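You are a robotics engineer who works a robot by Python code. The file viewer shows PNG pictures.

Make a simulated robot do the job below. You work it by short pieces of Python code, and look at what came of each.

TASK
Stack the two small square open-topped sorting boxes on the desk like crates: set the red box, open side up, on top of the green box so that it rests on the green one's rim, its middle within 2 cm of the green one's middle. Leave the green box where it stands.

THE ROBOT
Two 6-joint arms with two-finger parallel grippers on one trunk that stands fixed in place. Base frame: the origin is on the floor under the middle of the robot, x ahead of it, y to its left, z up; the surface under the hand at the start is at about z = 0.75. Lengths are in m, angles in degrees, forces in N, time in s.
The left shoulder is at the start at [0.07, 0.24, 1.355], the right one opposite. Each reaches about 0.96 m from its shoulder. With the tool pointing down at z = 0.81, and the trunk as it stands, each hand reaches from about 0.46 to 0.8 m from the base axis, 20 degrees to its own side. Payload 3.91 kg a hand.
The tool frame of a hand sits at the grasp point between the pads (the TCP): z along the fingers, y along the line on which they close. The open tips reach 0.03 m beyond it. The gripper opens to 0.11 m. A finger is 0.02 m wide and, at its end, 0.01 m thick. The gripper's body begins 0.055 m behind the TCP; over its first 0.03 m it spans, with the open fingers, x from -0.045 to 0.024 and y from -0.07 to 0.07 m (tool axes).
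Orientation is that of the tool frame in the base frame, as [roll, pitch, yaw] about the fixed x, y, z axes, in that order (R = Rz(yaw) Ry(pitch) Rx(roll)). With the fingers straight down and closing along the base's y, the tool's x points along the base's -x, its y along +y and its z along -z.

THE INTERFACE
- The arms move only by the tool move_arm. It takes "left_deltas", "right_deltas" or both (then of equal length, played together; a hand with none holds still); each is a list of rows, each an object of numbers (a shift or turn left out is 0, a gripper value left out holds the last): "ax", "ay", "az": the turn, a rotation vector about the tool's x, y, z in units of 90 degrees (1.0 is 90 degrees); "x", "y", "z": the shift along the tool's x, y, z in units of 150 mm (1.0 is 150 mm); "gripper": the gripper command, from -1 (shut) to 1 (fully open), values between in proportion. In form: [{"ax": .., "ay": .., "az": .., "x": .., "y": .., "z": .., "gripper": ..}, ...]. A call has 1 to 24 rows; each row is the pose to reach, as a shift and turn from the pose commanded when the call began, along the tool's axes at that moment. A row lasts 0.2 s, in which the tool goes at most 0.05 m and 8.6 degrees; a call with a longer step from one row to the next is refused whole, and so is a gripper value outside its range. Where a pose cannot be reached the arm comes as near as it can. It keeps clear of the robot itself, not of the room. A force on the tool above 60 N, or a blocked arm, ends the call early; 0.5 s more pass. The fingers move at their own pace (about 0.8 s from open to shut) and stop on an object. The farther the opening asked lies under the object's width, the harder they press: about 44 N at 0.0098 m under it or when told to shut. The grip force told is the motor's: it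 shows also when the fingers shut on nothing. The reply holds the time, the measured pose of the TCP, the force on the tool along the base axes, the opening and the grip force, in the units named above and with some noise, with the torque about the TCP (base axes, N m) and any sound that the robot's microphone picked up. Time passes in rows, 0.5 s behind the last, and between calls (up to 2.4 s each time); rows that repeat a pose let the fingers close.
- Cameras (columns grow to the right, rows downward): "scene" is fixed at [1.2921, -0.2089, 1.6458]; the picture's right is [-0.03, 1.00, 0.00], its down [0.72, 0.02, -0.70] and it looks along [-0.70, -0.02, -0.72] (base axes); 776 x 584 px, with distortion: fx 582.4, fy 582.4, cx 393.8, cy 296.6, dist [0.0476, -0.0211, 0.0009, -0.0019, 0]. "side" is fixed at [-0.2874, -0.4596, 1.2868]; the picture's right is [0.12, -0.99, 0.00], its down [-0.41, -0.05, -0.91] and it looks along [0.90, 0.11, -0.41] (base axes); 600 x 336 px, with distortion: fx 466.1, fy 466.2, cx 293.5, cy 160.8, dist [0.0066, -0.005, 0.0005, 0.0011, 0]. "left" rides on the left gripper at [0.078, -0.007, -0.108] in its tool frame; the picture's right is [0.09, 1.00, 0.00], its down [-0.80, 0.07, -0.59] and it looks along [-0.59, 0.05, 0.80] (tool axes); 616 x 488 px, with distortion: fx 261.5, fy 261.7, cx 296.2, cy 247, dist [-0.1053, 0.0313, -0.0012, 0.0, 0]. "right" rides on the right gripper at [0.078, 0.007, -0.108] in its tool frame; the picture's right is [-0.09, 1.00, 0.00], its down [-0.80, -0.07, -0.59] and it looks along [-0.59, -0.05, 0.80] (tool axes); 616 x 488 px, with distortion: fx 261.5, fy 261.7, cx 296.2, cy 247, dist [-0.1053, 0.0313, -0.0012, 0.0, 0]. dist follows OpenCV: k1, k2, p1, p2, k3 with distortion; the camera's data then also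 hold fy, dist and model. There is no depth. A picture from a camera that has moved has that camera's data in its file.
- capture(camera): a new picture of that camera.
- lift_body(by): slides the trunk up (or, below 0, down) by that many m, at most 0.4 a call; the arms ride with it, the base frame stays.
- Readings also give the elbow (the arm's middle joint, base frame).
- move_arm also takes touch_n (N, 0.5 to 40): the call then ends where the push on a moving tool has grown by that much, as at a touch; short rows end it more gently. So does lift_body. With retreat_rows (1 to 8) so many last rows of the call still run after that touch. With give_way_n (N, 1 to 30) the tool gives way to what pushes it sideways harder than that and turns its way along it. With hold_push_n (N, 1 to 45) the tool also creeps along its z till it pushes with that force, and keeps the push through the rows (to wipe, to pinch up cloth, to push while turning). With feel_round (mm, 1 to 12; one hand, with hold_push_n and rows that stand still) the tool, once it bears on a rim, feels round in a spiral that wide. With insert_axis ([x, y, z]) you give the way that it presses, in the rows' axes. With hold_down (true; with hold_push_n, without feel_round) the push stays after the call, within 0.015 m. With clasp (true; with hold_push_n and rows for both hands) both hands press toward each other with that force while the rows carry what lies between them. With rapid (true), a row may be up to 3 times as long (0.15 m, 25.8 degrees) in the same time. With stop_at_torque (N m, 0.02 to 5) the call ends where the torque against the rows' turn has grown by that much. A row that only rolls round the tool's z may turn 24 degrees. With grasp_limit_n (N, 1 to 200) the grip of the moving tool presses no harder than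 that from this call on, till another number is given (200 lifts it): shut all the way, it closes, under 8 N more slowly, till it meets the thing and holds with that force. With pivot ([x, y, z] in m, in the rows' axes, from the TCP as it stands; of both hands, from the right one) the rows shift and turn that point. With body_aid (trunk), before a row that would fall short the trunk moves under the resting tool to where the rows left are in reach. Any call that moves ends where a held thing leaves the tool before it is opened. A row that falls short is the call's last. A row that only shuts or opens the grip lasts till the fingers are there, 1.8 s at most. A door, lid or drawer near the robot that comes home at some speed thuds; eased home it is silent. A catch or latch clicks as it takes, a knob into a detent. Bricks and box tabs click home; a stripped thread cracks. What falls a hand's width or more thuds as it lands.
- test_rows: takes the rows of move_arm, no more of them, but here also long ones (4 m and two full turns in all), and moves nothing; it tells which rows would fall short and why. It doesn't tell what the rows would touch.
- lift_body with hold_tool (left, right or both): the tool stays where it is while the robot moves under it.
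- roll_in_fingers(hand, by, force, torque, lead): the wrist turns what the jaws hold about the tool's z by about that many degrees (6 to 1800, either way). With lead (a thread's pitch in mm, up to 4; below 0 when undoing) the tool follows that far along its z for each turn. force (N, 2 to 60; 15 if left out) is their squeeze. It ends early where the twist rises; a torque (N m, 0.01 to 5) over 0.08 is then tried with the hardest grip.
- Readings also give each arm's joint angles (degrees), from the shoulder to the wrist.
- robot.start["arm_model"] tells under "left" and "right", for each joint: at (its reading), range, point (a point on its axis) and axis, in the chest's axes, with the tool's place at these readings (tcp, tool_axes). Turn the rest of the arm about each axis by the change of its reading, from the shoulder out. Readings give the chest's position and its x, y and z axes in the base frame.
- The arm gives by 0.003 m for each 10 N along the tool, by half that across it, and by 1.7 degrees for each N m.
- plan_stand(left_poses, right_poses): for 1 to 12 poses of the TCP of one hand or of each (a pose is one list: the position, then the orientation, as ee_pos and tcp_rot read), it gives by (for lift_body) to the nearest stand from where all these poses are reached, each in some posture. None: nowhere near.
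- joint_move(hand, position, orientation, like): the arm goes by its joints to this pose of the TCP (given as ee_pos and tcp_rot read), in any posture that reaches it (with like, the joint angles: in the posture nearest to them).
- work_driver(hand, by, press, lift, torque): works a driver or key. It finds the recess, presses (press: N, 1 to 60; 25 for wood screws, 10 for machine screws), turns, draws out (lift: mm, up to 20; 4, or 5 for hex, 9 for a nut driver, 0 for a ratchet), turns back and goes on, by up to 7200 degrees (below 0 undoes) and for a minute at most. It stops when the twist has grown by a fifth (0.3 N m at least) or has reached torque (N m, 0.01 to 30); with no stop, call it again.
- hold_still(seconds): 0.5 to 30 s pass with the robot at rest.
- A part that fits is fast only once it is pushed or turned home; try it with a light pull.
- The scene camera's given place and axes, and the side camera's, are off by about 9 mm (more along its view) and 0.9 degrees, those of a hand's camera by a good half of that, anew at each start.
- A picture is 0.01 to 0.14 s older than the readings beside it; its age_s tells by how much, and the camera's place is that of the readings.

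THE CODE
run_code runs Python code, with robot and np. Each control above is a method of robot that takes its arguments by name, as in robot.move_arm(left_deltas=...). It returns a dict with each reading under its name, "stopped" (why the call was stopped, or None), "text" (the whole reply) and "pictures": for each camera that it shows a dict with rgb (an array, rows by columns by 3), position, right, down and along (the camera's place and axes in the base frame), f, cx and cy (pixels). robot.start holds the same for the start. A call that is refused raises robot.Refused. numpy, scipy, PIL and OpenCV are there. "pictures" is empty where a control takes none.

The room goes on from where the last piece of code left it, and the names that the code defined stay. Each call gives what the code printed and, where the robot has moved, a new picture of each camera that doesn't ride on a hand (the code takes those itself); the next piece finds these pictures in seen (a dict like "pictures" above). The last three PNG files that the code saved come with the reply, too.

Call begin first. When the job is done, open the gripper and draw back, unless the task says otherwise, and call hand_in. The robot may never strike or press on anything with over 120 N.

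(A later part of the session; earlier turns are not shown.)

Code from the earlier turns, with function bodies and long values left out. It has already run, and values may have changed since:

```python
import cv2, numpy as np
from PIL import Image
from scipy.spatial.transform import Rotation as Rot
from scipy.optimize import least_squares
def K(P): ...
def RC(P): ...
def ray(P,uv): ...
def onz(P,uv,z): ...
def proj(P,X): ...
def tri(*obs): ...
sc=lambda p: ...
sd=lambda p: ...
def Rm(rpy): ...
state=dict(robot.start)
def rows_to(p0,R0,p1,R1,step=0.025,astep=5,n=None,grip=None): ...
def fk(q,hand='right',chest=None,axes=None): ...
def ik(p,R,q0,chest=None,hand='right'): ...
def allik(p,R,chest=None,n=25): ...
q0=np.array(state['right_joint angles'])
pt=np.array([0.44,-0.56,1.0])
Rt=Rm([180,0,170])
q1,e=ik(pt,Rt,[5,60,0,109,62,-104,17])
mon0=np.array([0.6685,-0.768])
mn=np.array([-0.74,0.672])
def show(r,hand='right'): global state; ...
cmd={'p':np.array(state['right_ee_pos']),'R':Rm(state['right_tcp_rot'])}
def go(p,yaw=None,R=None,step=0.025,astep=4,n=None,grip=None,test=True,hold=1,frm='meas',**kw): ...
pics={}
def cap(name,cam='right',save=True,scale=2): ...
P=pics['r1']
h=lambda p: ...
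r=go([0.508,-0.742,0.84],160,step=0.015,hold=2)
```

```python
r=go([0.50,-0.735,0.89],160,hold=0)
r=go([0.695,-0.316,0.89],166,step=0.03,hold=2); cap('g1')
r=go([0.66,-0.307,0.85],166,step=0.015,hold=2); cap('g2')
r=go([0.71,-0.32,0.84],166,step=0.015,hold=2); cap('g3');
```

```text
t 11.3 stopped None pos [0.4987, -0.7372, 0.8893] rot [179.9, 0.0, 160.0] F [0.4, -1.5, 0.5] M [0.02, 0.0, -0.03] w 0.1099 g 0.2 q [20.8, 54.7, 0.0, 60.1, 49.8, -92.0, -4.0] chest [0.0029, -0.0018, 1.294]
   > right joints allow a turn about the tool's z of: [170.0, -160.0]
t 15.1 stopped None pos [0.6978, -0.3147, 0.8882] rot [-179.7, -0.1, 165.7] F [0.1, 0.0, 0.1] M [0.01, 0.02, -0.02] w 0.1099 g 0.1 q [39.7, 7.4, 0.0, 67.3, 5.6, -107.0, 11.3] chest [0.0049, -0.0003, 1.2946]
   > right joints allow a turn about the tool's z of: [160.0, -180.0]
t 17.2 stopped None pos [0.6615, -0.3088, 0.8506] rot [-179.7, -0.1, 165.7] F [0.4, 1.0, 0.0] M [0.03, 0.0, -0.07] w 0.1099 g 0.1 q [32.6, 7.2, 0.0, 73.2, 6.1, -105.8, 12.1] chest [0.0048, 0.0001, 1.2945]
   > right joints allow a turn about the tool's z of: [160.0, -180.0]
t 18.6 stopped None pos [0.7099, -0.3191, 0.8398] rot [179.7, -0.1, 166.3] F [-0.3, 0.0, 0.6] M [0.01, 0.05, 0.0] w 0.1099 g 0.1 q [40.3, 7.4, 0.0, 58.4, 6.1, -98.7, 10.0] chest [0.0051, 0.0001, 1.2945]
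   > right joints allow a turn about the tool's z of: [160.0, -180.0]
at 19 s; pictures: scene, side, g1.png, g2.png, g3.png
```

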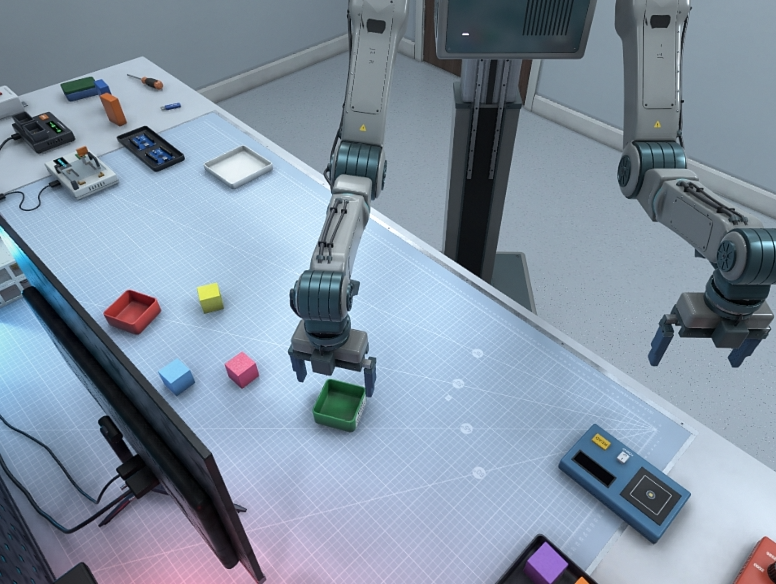

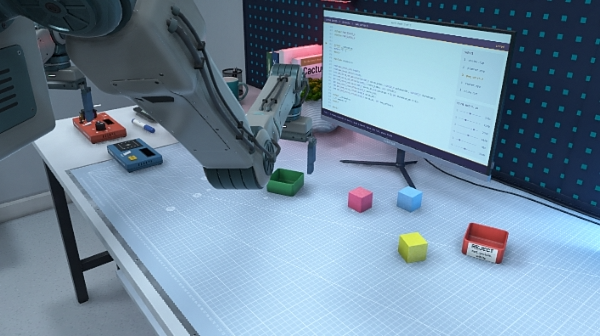

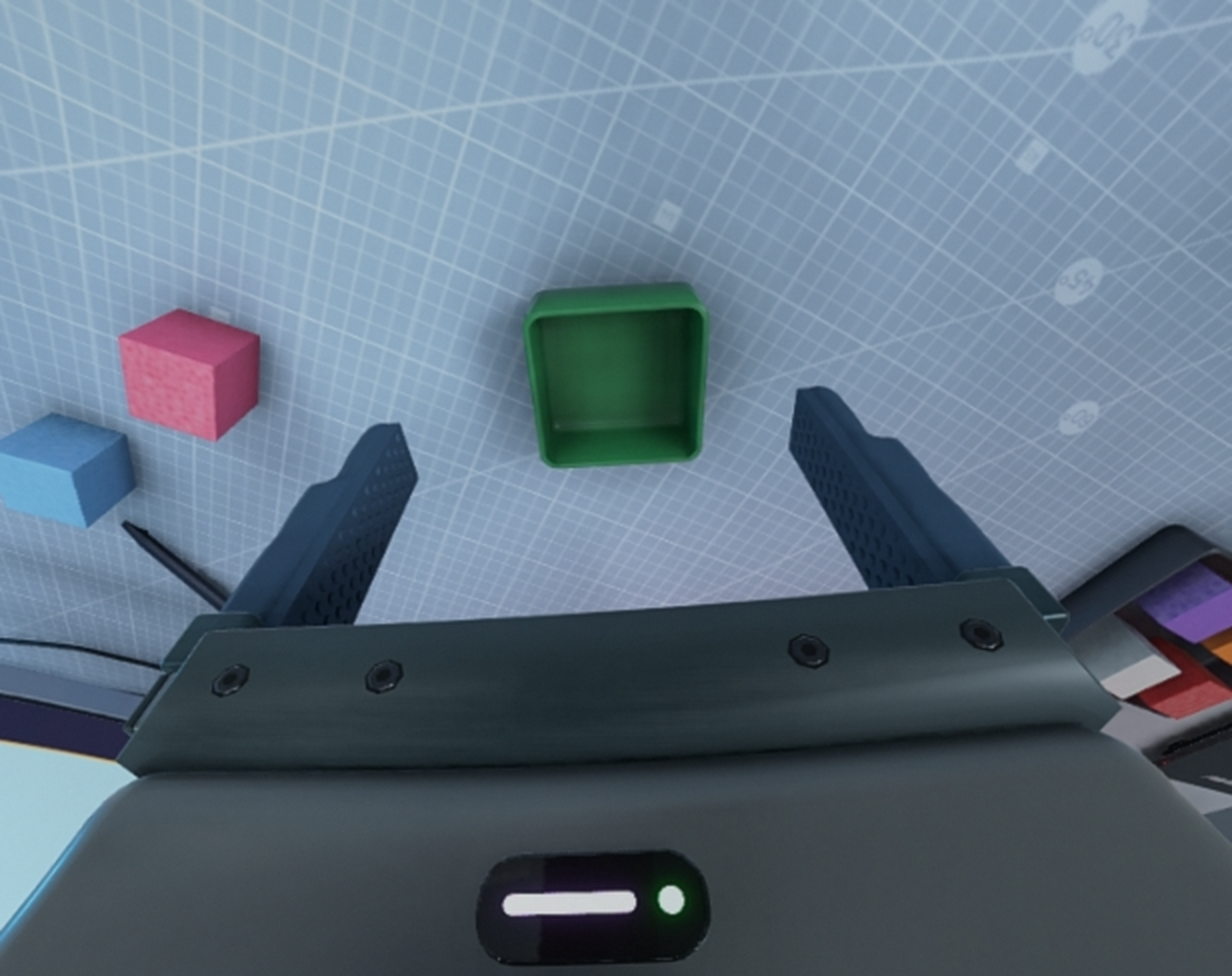

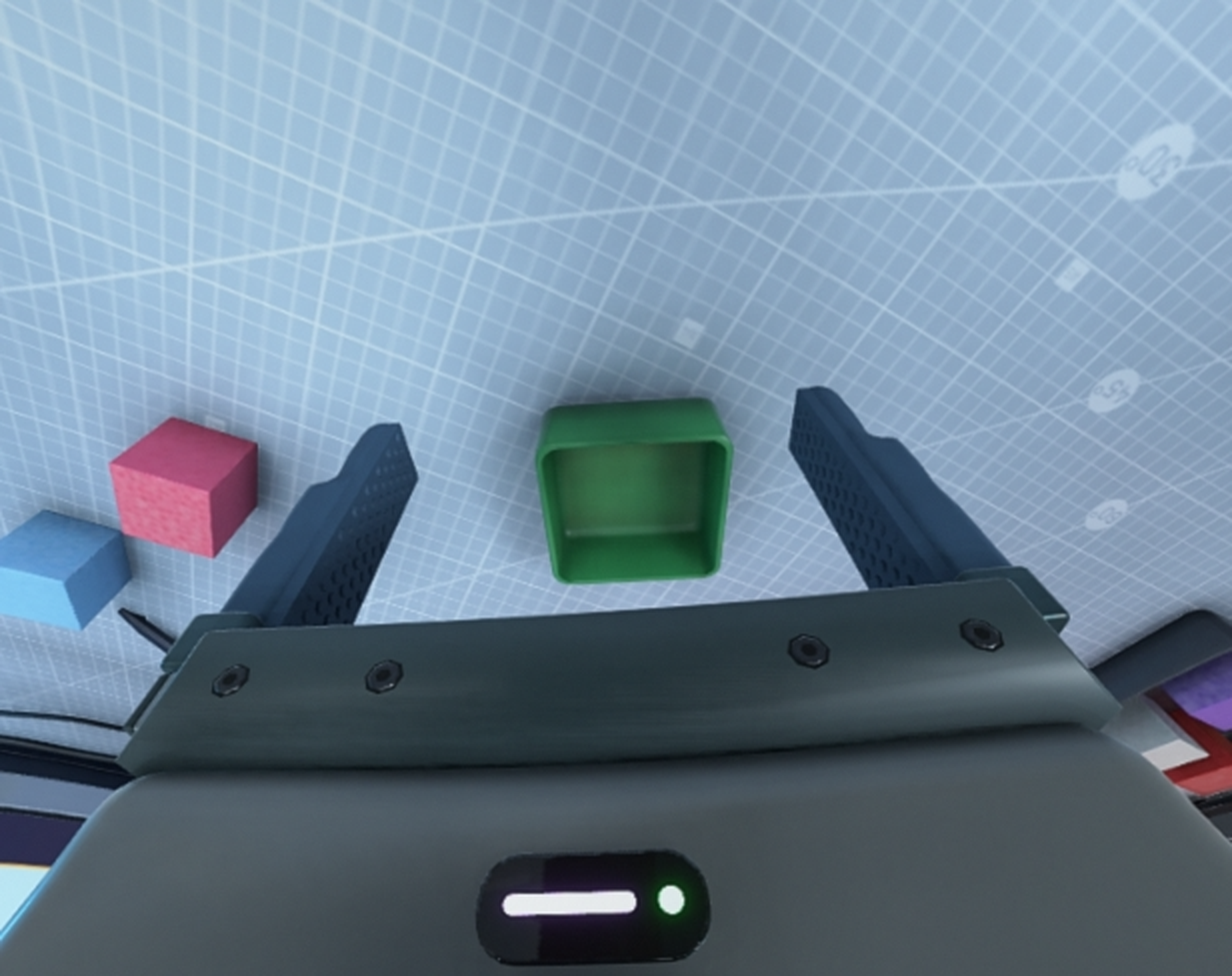

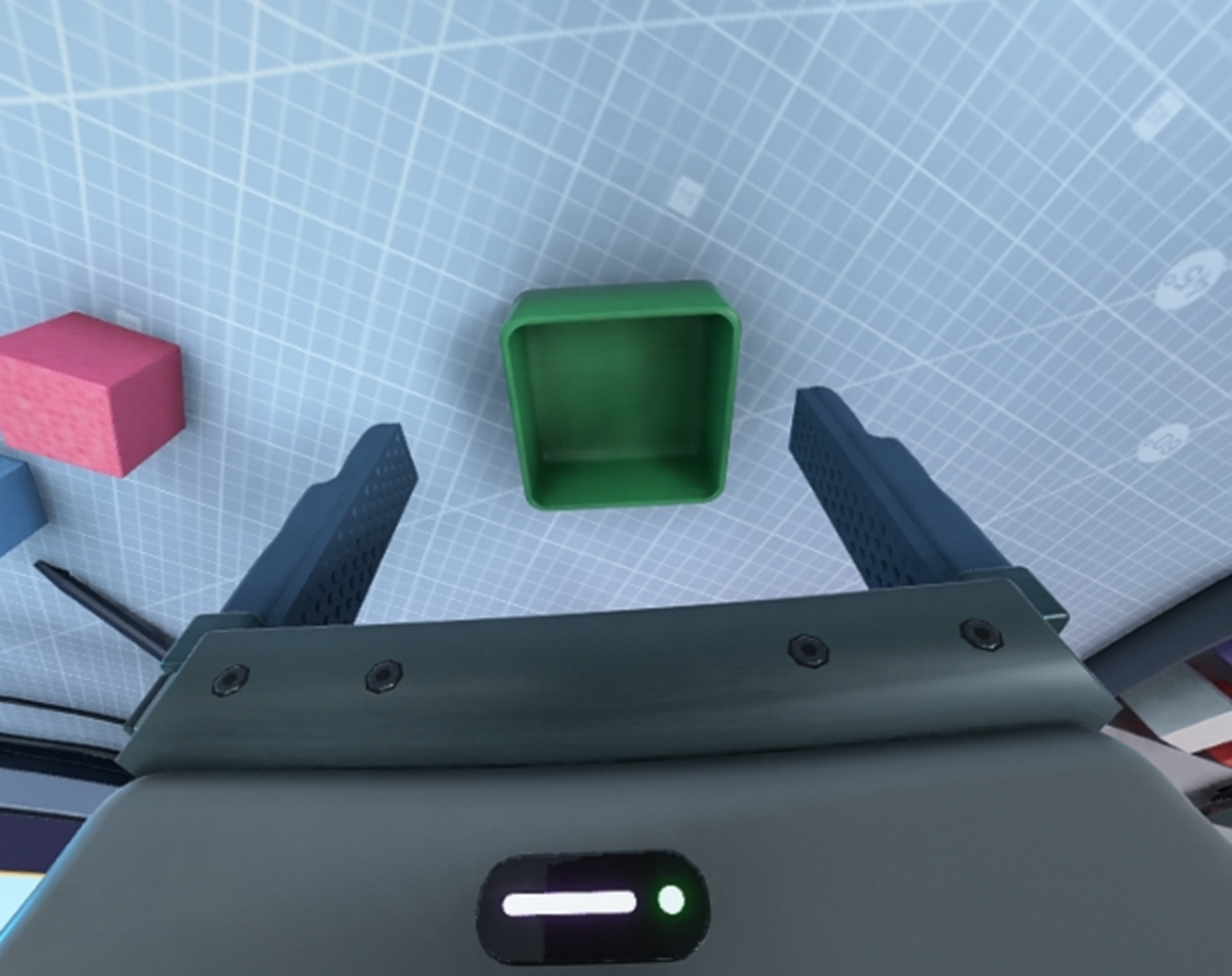

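```python
from scipy.ndimage import map_coordinates, gaussian_filter
from scipy.spatial import ConvexHull
# nominal camera in tool frame
cs=[];Rs=[]
for n in ['r1','r2','r3','g1','g2','g3']:
    P=pics[n];Rt=Rm(P['rot'])
    cs.append(Rt.inv().apply(P['position']-P['tcp']));Rs.append(RC(P)@Rt.as_matrix())
print(np.array(cs))
c0=np.mean(cs,0);Rc0=Rot.from_matrix(np.array(Rs)).mean().as_matrix()
def camfix(P,he):
    Q=dict(P);Rc=RC(P);Rtool=Rc.T@Rc0
    Q['position']=P['position']+Rtool@he[:3]
    R2=Rot.from_rotvec(he[3:]).as_matrix()@Rc
    Q['right'],Q['down'],Q['along']=R2
    return Q
Ptool=dict(pics['r1']);Ptool['position']=c0;Ptool['right'],Ptool['down'],Ptool['along']=Rc0
tips=np.array([[.01,-.055,.03],[-.01,-.055,.03],[.01,.055,.03],[-.01,.055,.03]])
tipsuv=np.array([h(p) for p in [(400,423),(417,478),(797,389),(790,448)]])
print(proj(Ptool,tips),tipsuv)
def ring(cx,cy,yaw,w,z,r,ns=8,nc=4,w2=None):
    a=w/2-r; pts=[]
    for k in range(4):
        c,s=np.cos(k*np.pi/2),np.sin(k*np.pi/2)
        loc=[(w/2,t) for t in np.linspace(-a,a,ns)]+[(a+r*np.cos(t),a+r*np.sin(t)) for t in np.linspace(0,np.pi/2,nc+2)[1:-1]]
        pts+=[(c*x-s*y,s*x+c*y) for x,y in loc]
    pts=np.array(pts);c,s=np.cos(yaw),np.sin(yaw)
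    return np.c_[cx+c*pts[:,0]-s*pts[:,1],cy+s*pts[:,0]+c*pts[:,1],np.full(len(pts),z)]
def sil_pts(P,col):
    im=P['rgb'].astype(float)
    f=(im[...,0]-im[...,2]) if col=='r' else (im[...,1]-im[...,2])
    m=(f>8).astype(np.uint8)
    if col=='r': m&=(im[...,0]>1.3*im[...,1]).astype(np.uint8)
    else: m&=(im[...,1]>1.3*im[...,0]).astype(np.uint8)
    n,lab,st,cen=cv2.connectedComponentsWithStats(m)
    k=1+np.argmax(st[1:,4]*(np.abs(cen[1:,0]-300)<70))
    hull=cv2.convexHull(np.argwhere(lab==k)[:,::-1].astype(np.int32))[:,0].astype(float)
    c=hull.mean(0);B=gaussian_filter(im[...,2]*0.6+(im[...,1] if col=='r' else im[...,0])*0.4,0.5);out=[]
    for i in range(len(hull)):
        a,b=hull[i-1],hull[i];L=np.linalg.norm(b-a);t=(b-a)/L;nn=np.array([t[1],-t[0]])
        if nn@(a-c)<0: nn=-nn
        for s in np.arange(0,L,2.0):
            p=a+t*s;ds=np.arange(-3,3.01,.1)
            v=map_coordinates(B,[(p[1]+ds*nn[1]),(p[0]+ds*nn[0])],order=3,prefilter=False)
            g=np.gradient(v);j=np.argmax(g)
            if 3<j<len(ds)-4 and v[-1]-v[0]>20: out.append(p+ds[j]*nn)
    return np.array(out)
def sil_res(P,b,pts):
    cx,cy,yaw,w,zt,zb,r,wb=b
    uv=proj(P,np.r_[ring(cx,cy,yaw,w,zt,r),ring(cx,cy,yaw,wb,zb,r)])
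    eq=ConvexHull(uv).equations
    return (pts@eq[:,:2].T+eq[:,2]).max(1)
sp={n:sil_pts(pics[n],n[0]) for n in ['r1','r2','r3','g1','g2','g3']}
def unpack(x):
    return np.r_[x[0:3],x[3],x[8],x[9],x[10],x[3]+x[11]],np.r_[x[4:7],x[7],x[8],x[9],x[10],x[7]+x[11]],x[12:18]
def res(x):
    br,bg,he=unpack(x);out=[]
    for n in sp: out.append(sil_res(camfix(pics[n],he),br if n[0]=='r' else bg,sp[n])/np.sqrt(len(sp[n])/12))
    out.append((proj(camfix(Ptool,he),tips)-tipsuv).ravel()/1.5)
    out.append(he[:3]/0.004*.5);out.append(he[3:]/0.007*.5);out.append([x[11]/0.002*.5])
    return np.concatenate(out)
x0=np.r_[.51,-.74,np.radians(-20.8),.077,.715,-.315,np.radians(-14),.077,.787,.752,.008,0,np.zeros(6)]
s=least_squares(res,x0,loss='soft_l1',f_scale=.5,x_scale=.001)
br,bg,he=unpack(s.x);print(br,np.degrees(br[2]));print(bg,np.degrees(bg[2]));print(he,s.cost)
tiles=[]
for n in sp:
    Q=camfix(pics[n],he);b=br if n[0]=='r' else bg
    print(n,np.median(np.abs(sil_res(Q,b,sp[n]))))
    c=proj(Q,[b[0],b[1],b[4]])[0].astype(int);x0_,y0_=c[0]-75,c[1]-80
    im=cv2.resize(pics[n]['rgb'][y0_:y0_+150,x0_:x0_+150],None,fx=3,fy=3,interpolation=cv2.INTER_CUBIC)
    for z,w in [(b[4],b[3]),(b[5],b[7])]:
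        uv=(proj(Q,ring(b[0],b[1],b[2],w,z,b[6]))-[x0_,y0_]+.5)*3-.5
        cv2.polylines(im,[np.round(uv*16).astype(np.int32)],True,(255,255,0),1,cv2.LINE_AA,4)
    tiles.append(im)
Image.fromarray(np.vstack([np.hstack(tiles[:3]),np.hstack(tiles[3:])])).save('fit.png')
```

```text
[[ 0.0764  0.0065 -0.1085]
 [ 0.0769  0.0067 -0.1086]
 [ 0.0769  0.007  -0.1068]
 [ 0.0781  0.0075 -0.1085]
 [ 0.0789  0.008  -0.1074]
 [ 0.0777  0.0074 -0.1079]]
[[202.5801 207.542 ]
 [211.6279 235.1878]
 [388.9418 192.567 ]
 [385.2848 222.2103]] [[199.75 211.25]
 [208.25 238.75]
 [398.25 194.25]
 [394.75 223.75]]
[ 0.5105 -0.7422 -0.3847  0.0745  0.7826  0.7516  0.0085  0.0737] -22.041476362891558
[ 0.7216 -0.3136 -0.2798  0.0742  0.7826  0.7516  0.0085  0.0735] -16.030340570813255
[-0.0037 -0.0018  0.0095 -0.0016  0.003  -0.0092] 10.090591499285992
r1 0.43398223846681105
r2 0.23163465514471682
r3 0.37275088865806083
g1 0.3732394454406176
g2 0.27448481170421246
g3 0.4039967643734599
at 19 s; pictures: fit.png
```

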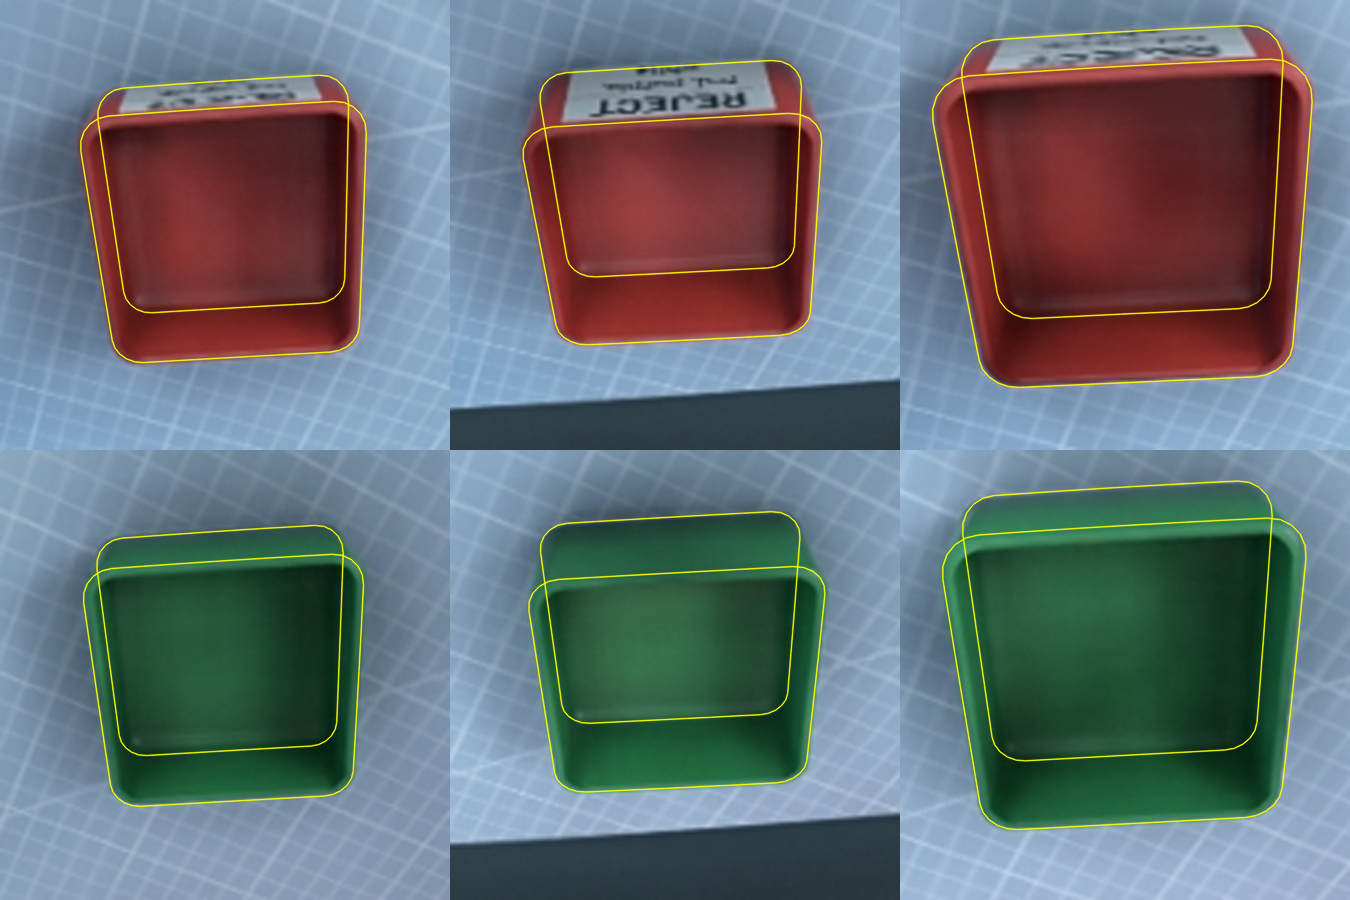

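```python
def still(t=0.6):
    r=robot.hold_still(seconds=t); show(r); return r
still(); cap('g4',save=False)
r=go([0.705,-0.325,0.88],166,hold=0)
r=go([0.5105,-0.7422,0.88],158,step=0.03,hold=1)
still()
r=go([0.5105,-0.7422,0.83],158,step=0.012,hold=1)
still(); P=cap('r4')
print(Rm(P['rot']).inv().apply(P['position']-P['tcp']))
P=pics['g4'];print(Rm(P['rot']).inv().apply(P['position']-P['tcp']))
def fitbox(P,b0,col,free=(0,1,2)):
    pts=sil_pts(P,col);Q=camfix(P,he);free=list(free)
    def f(x):
        b=b0.copy();b[free]=x;return sil_res(Q,b,pts)
    s=least_squares(f,b0[free],loss='soft_l1',f_scale=.3,x_scale=.001)
    b=b0.copy();b[free]=s.x
    return b,np.median(np.abs(s.fun))
for n,b0 in [('r4',br),('g4',bg)]:
    b,e=fitbox(pics[n],b0,n[0]);print(n,b[:2],np.degrees(b[2]),e)
```

```text
t 19.2 stopped None pos [0.7099, -0.3192, 0.84] rot [179.7, 0.0, 166.3] F [0.5, 0.4, -0.5] M [0.01, 0.0, -0.01] w 0.1099 g 0.1 q [40.2, 7.4, 0.0, 58.4, 6.0, -98.6, 10.1] chest [0.005, -0.0, 1.2945]
t 20.0 stopped None pos [0.7052, -0.3251, 0.88] rot [-179.8, 0.1, 166.1] F [-1.1, -0.3, -0.2] M [-0.01, 0.0, 0.02] w 0.1099 g 0.1 q [40.4, 8.3, 0.0, 64.4, 6.4, -104.7, 10.2] chest [0.0048, 0.0001, 1.2945]
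   > right joints allow a turn about the tool's z of: [160.0, -180.0]
t 24.5 stopped None pos [0.5088, -0.7419, 0.8801] rot [-180.0, 0.0, 158.0] F [0.0, 0.8, -0.1] M [0.05, 0.01, 0.03] w 0.1099 g 0.0 q [24.2, 52.7, 0.0, 55.8, 46.5, -91.5, -4.6] chest [0.0047, -0.0019, 1.295]
   > right joints allow a turn about the tool's z of: [170.0, -160.0]
t 25.1 stopped None pos [0.5089, -0.7418, 0.8804] rot [-180.0, 0.0, 158.0] F [-1.0, -0.2, 0.6] M [0.04, -0.03, 0.02] w 0.1099 g 0.1 q [24.2, 52.7, 0.0, 55.8, 46.5, -91.5, -4.5] chest [0.0047, -0.0019, 1.295]
t 26.6 stopped None pos [0.5102, -0.7431, 0.8287] rot [-180.0, 0.0, 158.0] F [-0.1, -0.5, -0.2] M [0.02, 0.0, -0.01] w 0.1099 g 0.0 q [25.5, 49.0, 0.0, 48.5, 43.1, -85.9, -8.0] chest [0.0049, -0.002, 1.295]
   > right joints allow a turn about the tool's z of: [180.0, -160.0]
t 27.2 stopped None pos [0.51, -0.7429, 0.8286] rot [-180.0, 0.0, 158.0] F [-0.2, -0.1, 0.1] M [-0.01, -0.02, 0.0] w 0.1099 g 0.0 q [25.5, 49.0, 0.0, 48.6, 43.1, -85.9, -8.0] chest [0.0048, -0.0019, 1.2949]
[ 0.076   0.0076 -0.1089]
[ 0.0776  0.0075 -0.108 ]
r4 [ 0.5117 -0.7437] -22.109580312255233 0.2879251044009834
g4 [ 0.7217 -0.314 ] -16.13755117736373 0.12656869464120746
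at 27 s; pictures: scene, side, r4.png
```

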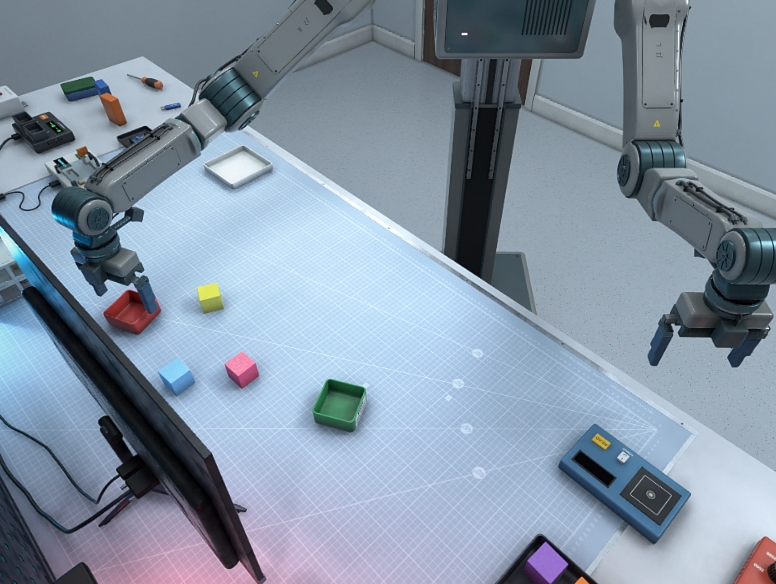

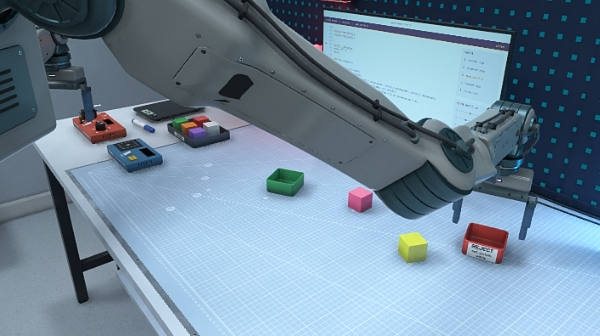

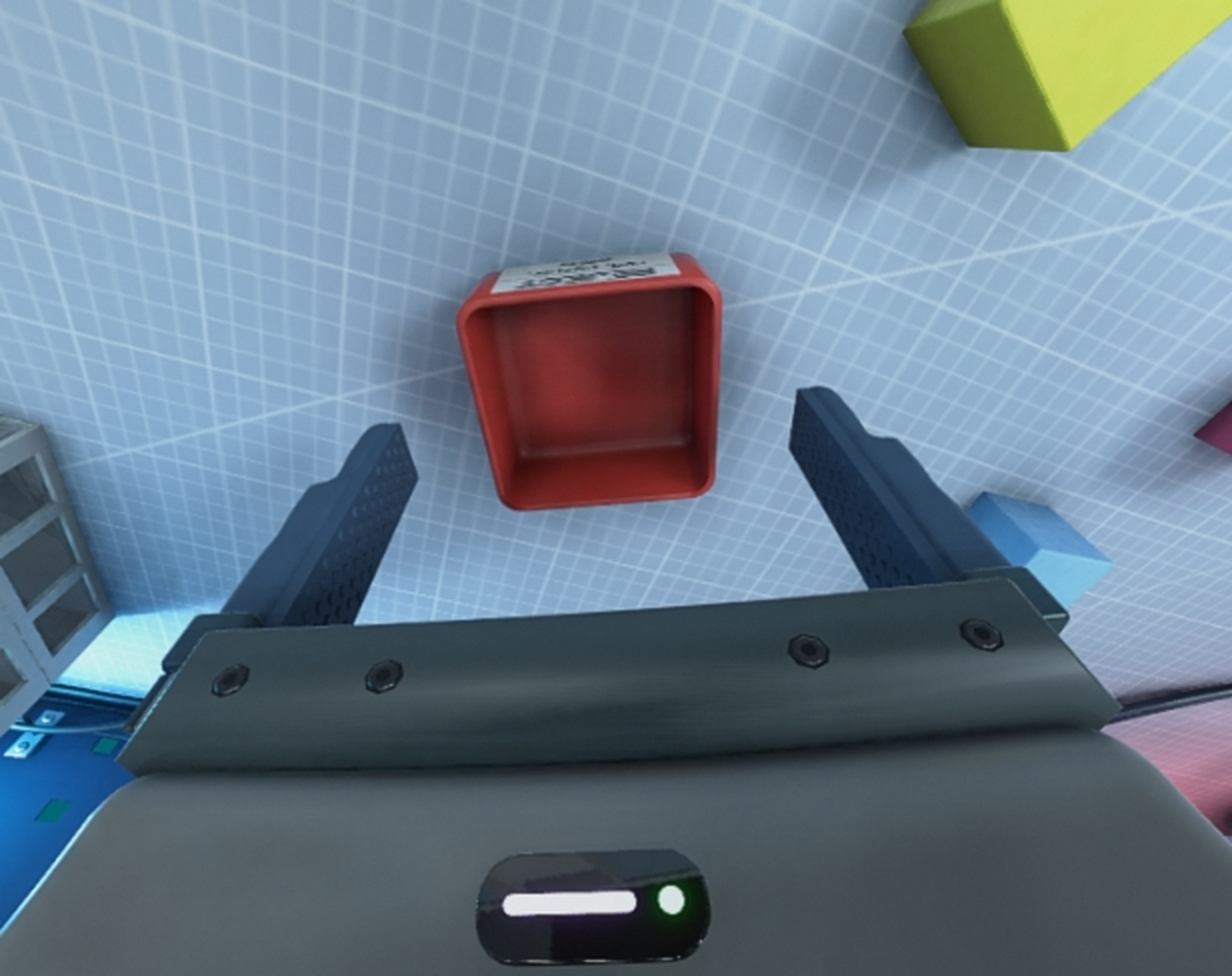

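```python
r=go([0.511,-0.7432,0.7905],158,step=0.006,hold=1,touch_n=4)
still(); P=cap('r5')
b,e=fitbox(P,br,'r');print(b[:2],np.degrees(b[2]),e)
def intool(P,X):
    Rtool=RC(P).T@Rc0; return Rtool.T@(np.array(X)-P['position'])+c0
print(intool(P,[b[0],b[1],b[4]]))
```

```text
t 29.3 stopped None pos [0.513, -0.7415, 0.7909] rot [-180.0, 0.0, 158.0] F [0.0, -0.1, 0.6] M [-0.02, 0.01, -0.01] w 0.1099 g 0.0 q [28.2, 46.1, 0.0, 40.8, 40.0, -81.0, -11.4] chest [0.0046, -0.0019, 1.295]
   > right joints allow a turn about the tool's z of: [180.0, -160.0]
t 29.9 stopped None pos [0.5133, -0.7415, 0.7909] rot [-180.0, 0.0, 158.0] F [-0.1, 0.0, -0.1] M [-0.01, 0.01, 0.01] w 0.1099 g 0.0 q [28.2, 46.0, 0.0, 40.8, 40.0, -81.0, -11.4] chest [0.0047, -0.0019, 1.295]
[ 0.5094 -0.7426] -21.045985823619493 2.0467000298502853
[ 0.0038 -0.001   0.0054]
at 30 s; pictures: scene, side, r5.png
```

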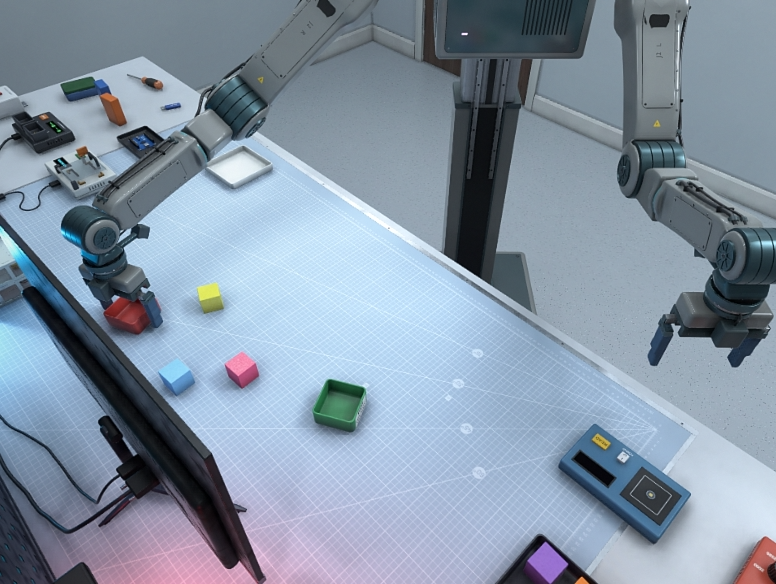

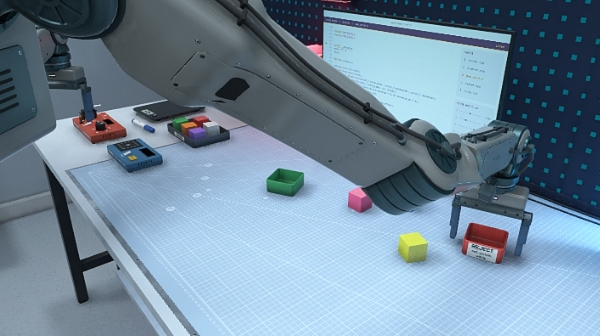

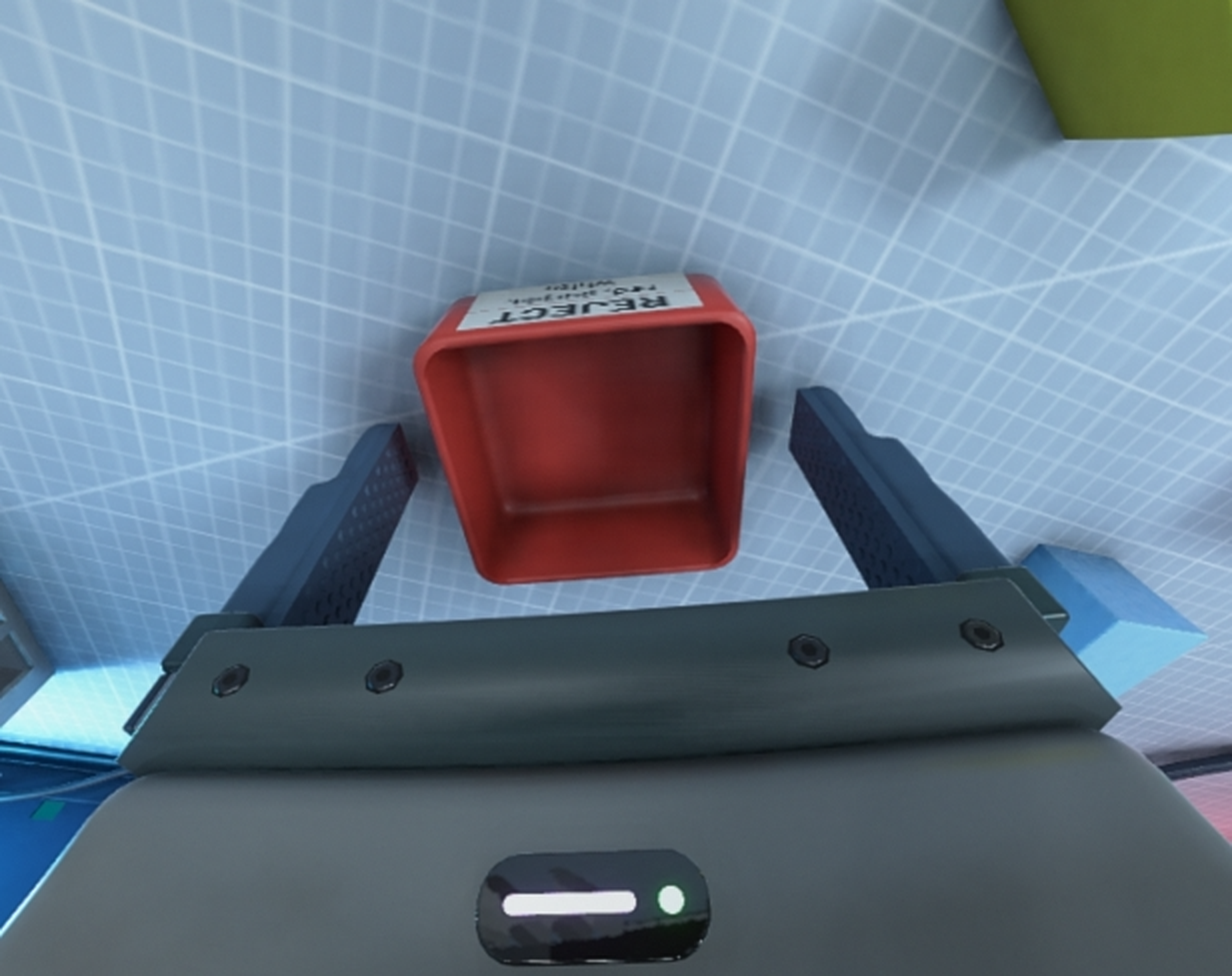

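```python
def fitbox4(P,b0,col,pts=None):
    if pts is None: pts=sil_pts(P,col)
    Q=camfix(P,he)
    def mk(x):
        b=b0.copy();b[:3]=x[:3];b[4:6]+=x[3];return b
    s=least_squares(lambda x:sil_res(Q,mk(x),pts),np.r_[b0[:3],0],loss='soft_l1',f_scale=.3,x_scale=.001)
    return mk(s.x),np.median(np.abs(s.fun))
for n in ['r1','r2','r3','r4','r5','g1','g2','g3','g4']:
    P=pics[n];b,e=fitbox4(P,br if n[0]=='r' else bg,n[0])
    it=intool(P,[b[0],b[1],b[4]])
    print(n,b[[0,1,4]],round(np.degrees(b[2]),2),round(e,2),'tool',it,'via tcp',P['tcp']+Rm(P['rot']).apply(it),'camoff',Rm(P['rot']).inv().apply(P['position']-P['tcp']))
```

```text
r1 [ 0.5102 -0.7424  0.7838] -21.98 0.14 tool [-0.0152 -0.0023  0.1053] via tcp [ 0.5102 -0.7413  0.7835] camoff [ 0.0764  0.0065 -0.1085]
r2 [ 0.5102 -0.7423  0.7829] -22.18 0.14 tool [-0.0559 -0.0027  0.0681] via tcp [ 0.5096 -0.7419  0.7822] camoff [ 0.0769  0.0067 -0.1086]
r3 [ 0.5107 -0.742   0.782 ] -21.94 0.13 tool [-0.0024 -0.0009  0.055 ] via tcp [ 0.5101 -0.7416  0.7831] camoff [ 0.0769  0.007  -0.1068]
r4 [ 0.5112 -0.7434  0.7835] -22.07 0.11 tool [ 0.0002 -0.0001  0.046 ] via tcp [ 0.5098 -0.7429  0.7826] camoff [ 0.076   0.0076 -0.1089]
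r5 [ 0.5106 -0.7428  0.7796] -22.12 0.19 tool [ 0.0026 -0.0008  0.0084] via tcp [ 0.5106 -0.7413  0.7825] camoff [ 0.0767  0.0059 -0.1052]
g1 [ 0.7213 -0.3132  0.7827] -16.06 0.12 tool [-0.0233  0.0073  0.1059] via tcp [ 0.7218 -0.3139  0.7822] camoff [ 0.0781  0.0075 -0.1085]
g2 [ 0.7216 -0.3133  0.7831] -16.01 0.13 tool [-0.0607  0.0099  0.067 ] via tcp [ 0.7225 -0.3145  0.7834] camoff [ 0.0789  0.008  -0.1074]
g3 [ 0.7219 -0.314   0.7824] -16.12 0.11 tool [-0.0105  0.0076  0.0575] via tcp [ 0.7219 -0.3139  0.7823] camoff [ 0.0777  0.0074 -0.1079]
g4 [ 0.7218 -0.314   0.7825] -16.12 0.11 tool [-0.0104  0.0076  0.0576] via tcp [ 0.7219 -0.314   0.7824] camoff [ 0.0776  0.0075 -0.108 ]
at 30 s; pictures: none, as the robot has not moved
```

```python
r=robot.move_arm(right_deltas=[dict(x=0.002/.15,y=-0.0007/.15,gripper=0.6)]*3);show(r)
r=robot.move_arm(right_deltas=[dict(gripper=-1)]*3,grasp_limit_n=15);show(r)
still(); P=cap('r6')
```

```text
t 30.6 stopped None pos [0.5116, -0.7426, 0.7901] rot [179.9, -0.1, 158.0] F [-0.4, 0.0, 0.1] M [-0.01, 0.0, -0.01] w 0.0883 g 0.0 q [27.8, 46.2, 0.0, 41.2, 40.3, -81.1, -11.4] chest [0.0046, -0.0019, 1.295]
   > right joints allow a turn about the tool's z of: [180.0, -160.0]
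t 32.8 stopped None pos [0.5115, -0.7424, 0.7897] rot [179.7, 0.0, 157.9] F [-0.1, -0.8, 0.7] M [-0.06, -0.02, 0.01] w 0.0743 g 12.6 q [27.9, 46.2, 0.0, 41.0, 40.6, -81.0, -11.6] chest [0.0047, -0.0017, 1.295]
   > right joints allow a turn about the tool's z of: [180.0, -160.0]
t 33.4 stopped None pos [0.5116, -0.7424, 0.7897] rot [179.7, 0.0, 157.9] F [-0.1, 0.6, 1.1] M [-0.04, 0.0, -0.01] w 0.0743 g 12.9 q [27.9, 46.2, 0.0, 41.0, 40.6, -81.0, -11.5] chest [0.0046, -0.0018, 1.295]
at 33 s; pictures: scene, side, r6.png
```

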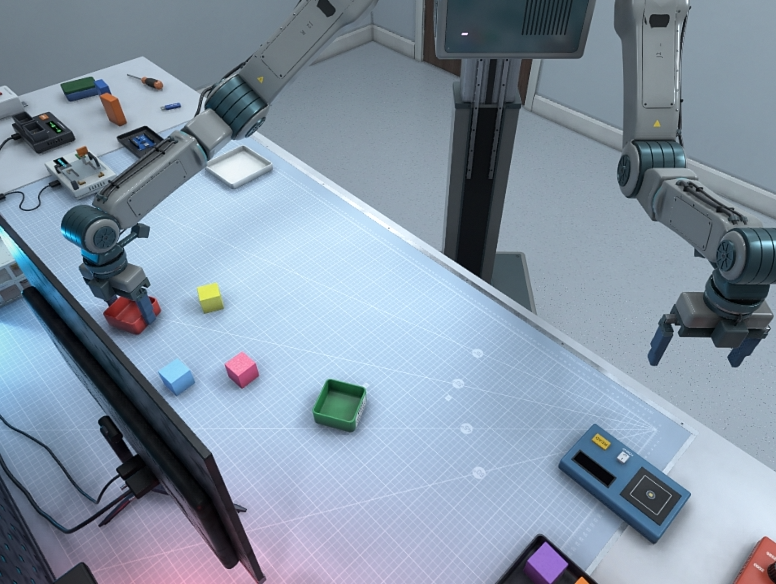

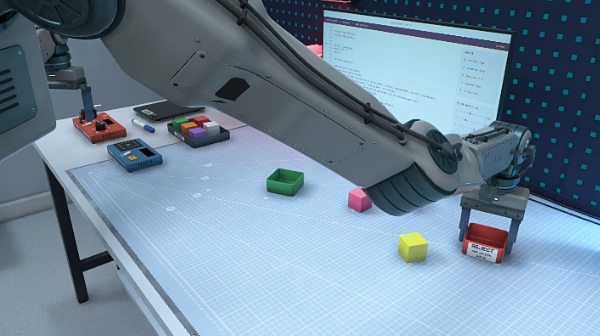

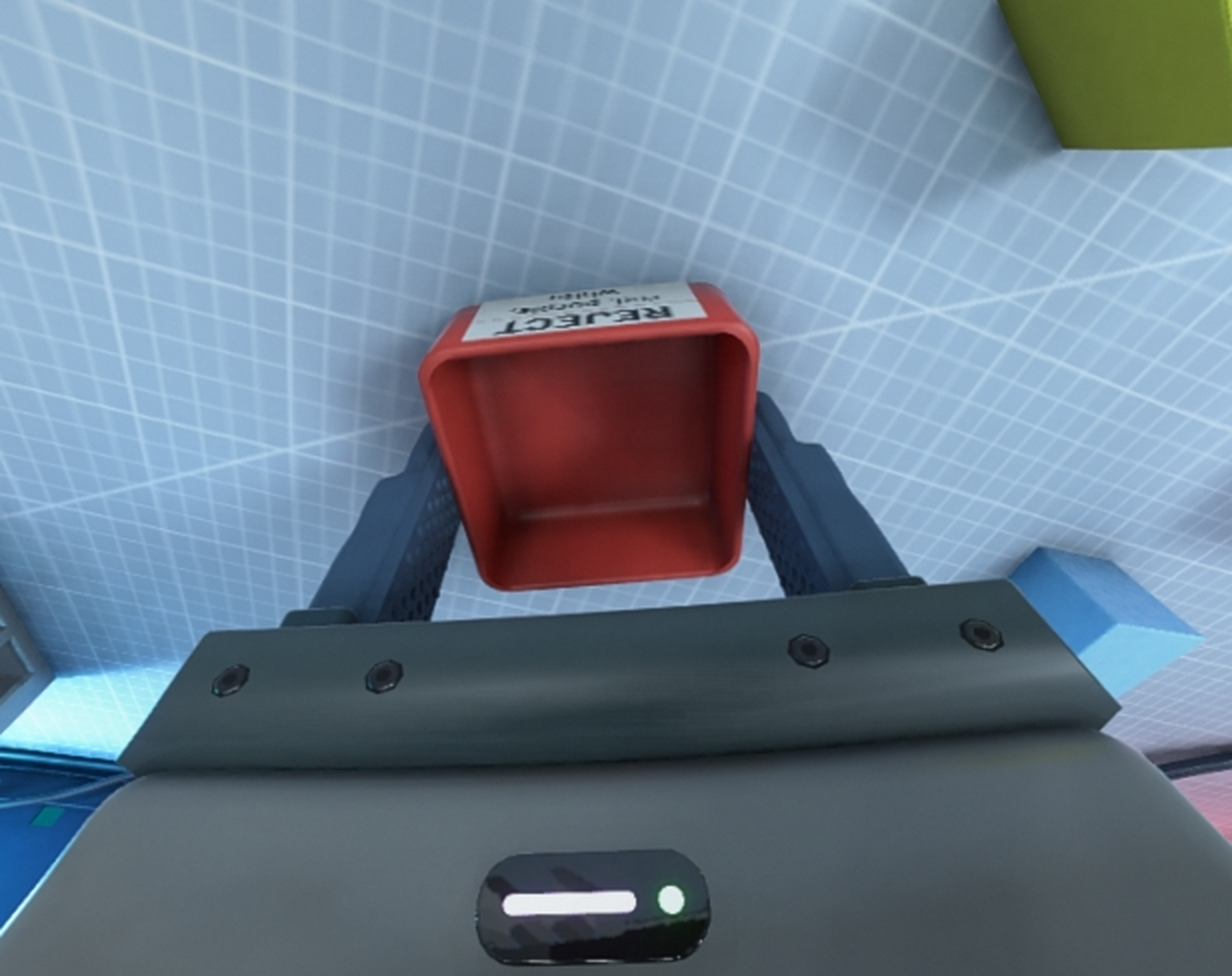

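```python
r=go([0.510,-0.741,0.875],158,step=0.008,hold=1)
still(); P=cap('r7')
def viatcp(P):
    Q=dict(P);Rt=Rm(P['rot']).as_matrix()
    Q['position']=P['tcp']+Rt@c0;Q['right'],Q['down'],Q['along']=Rc0@Rt.T
    return Q
for n in ['r6','r7']:
    P=viatcp(pics[n]);b0=br.copy();b0[4:6]+=P['tcp'][2]-0.79
    b,e=fitbox4(P,b0,'r');it=intool(P,[b[0],b[1],b[4]])
    print(n,b[[0,1,4]],round(np.degrees(b[2]),2),round(e,2),'tool',it)
```

```text
t 36.0 stopped None pos [0.5089, -0.7401, 0.8747] rot [-179.8, 0.1, 158.0] F [0.6, -0.4, 0.2] M [0.0, 0.03, 0.01] w 0.0743 g 13.0 q [23.7, 52.4, 0.0, 56.0, 46.4, -90.9, -4.4] chest [0.0045, -0.002, 1.2949]
   > right joints allow a turn about the tool's z of: [170.0, -160.0]
t 36.6 stopped None pos [0.5089, -0.7401, 0.8748] rot [-179.9, 0.0, 158.0] F [-0.3, -0.7, -0.3] M [-0.02, 0.0, -0.04] w 0.0743 g 12.8 q [23.7, 52.4, 0.0, 55.9, 46.4, -91.0, -4.4] chest [0.0046, -0.002, 1.295]
r6 [ 0.5112 -0.7422  0.7819] -22.03 0.21 tool [ 0.0005 -0.      0.0078]
r7 [ 0.5085 -0.74    0.867 ] -21.95 0.26 tool [ 0.0004 -0.0001  0.0078]
at 37 s; pictures: scene, side, r7.png
```

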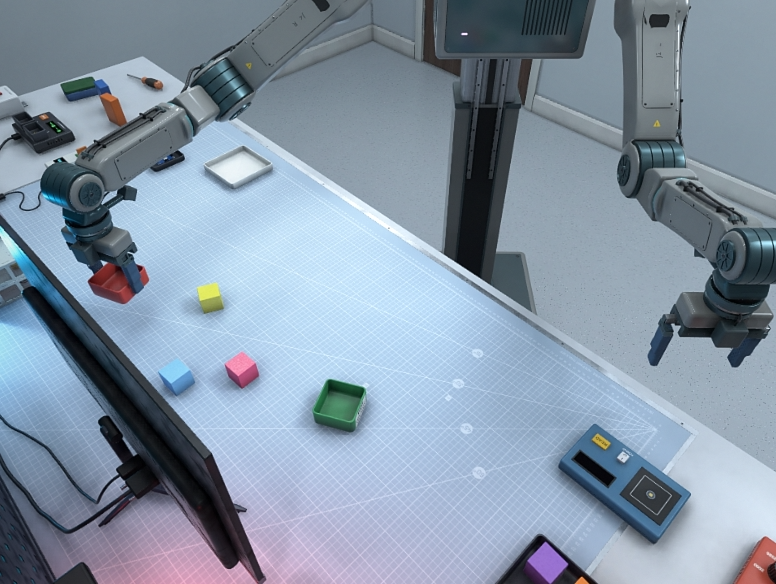

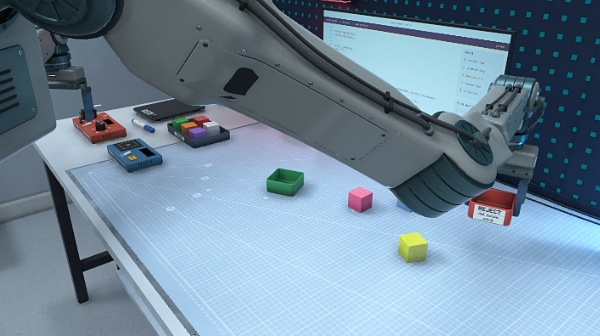

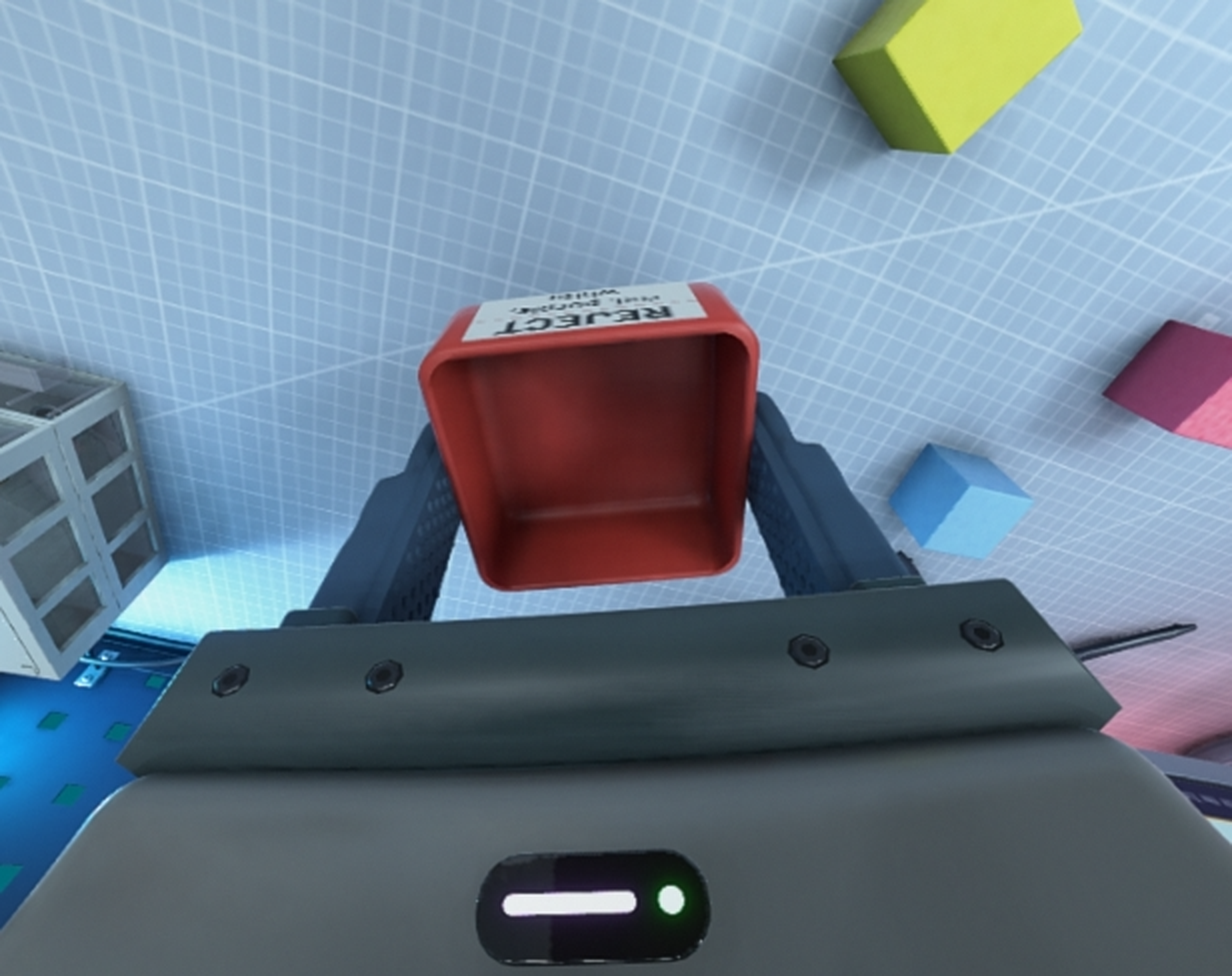

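```python
G=np.array([0.7220,-0.3140]);gyaw=163.9
r=go([G[0],G[1],0.875],gyaw,step=0.023,hold=1)
still()
r=go([G[0]+0.0004,G[1]-0.0001,0.832],gyaw,step=0.006,hold=1,touch_n=3)
still(); P=cap('p1')
```

```text
t 42.2 stopped None pos [0.722, -0.3151, 0.8766] rot [179.8, -0.1, 163.9] F [-0.1, 0.5, -0.5] M [0.01, -0.01, -0.01] w 0.0743 g 13.0 q [43.0, 7.1, 0.0, 59.3, 5.4, -102.2, 12.5] chest [0.0054, -0.0012, 1.2962]
   > right joints allow a turn about the tool's z of: [160.0, -180.0]
t 42.8 stopped None pos [0.722, -0.3152, 0.8766] rot [179.8, -0.1, 163.9] F [0.9, -1.1, -0.6] M [0.01, -0.01, 0.0] w 0.0743 g 12.8 q [43.0, 7.1, 0.0, 59.3, 5.5, -102.2, 12.5] chest [0.0054, -0.0011, 1.2962]
t 45.0 stopped None pos [0.7231, -0.313, 0.8302] rot [-179.8, 0.1, 163.9] F [-0.6, -0.3, -0.7] M [0.04, 0.0, -0.02] w 0.0743 g 13.2 q [42.4, 6.4, 0.0, 53.3, 4.5, -95.7, 12.2] chest [0.0055, -0.0011, 1.2962]
   > right joints allow a turn about the tool's z of: [160.0, -180.0]
t 45.6 stopped None pos [0.723, -0.313, 0.83] rot [-179.8, 0.1, 163.9] F [0.6, 0.7, -0.7] M [-0.01, 0.02, 0.01] w 0.0743 g 12.8 q [42.3, 6.5, 0.0, 53.3, 4.5, -95.6, 12.2] chest [0.0055, -0.0011, 1.2962]
at 46 s; pictures: scene, side, p1.png
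```

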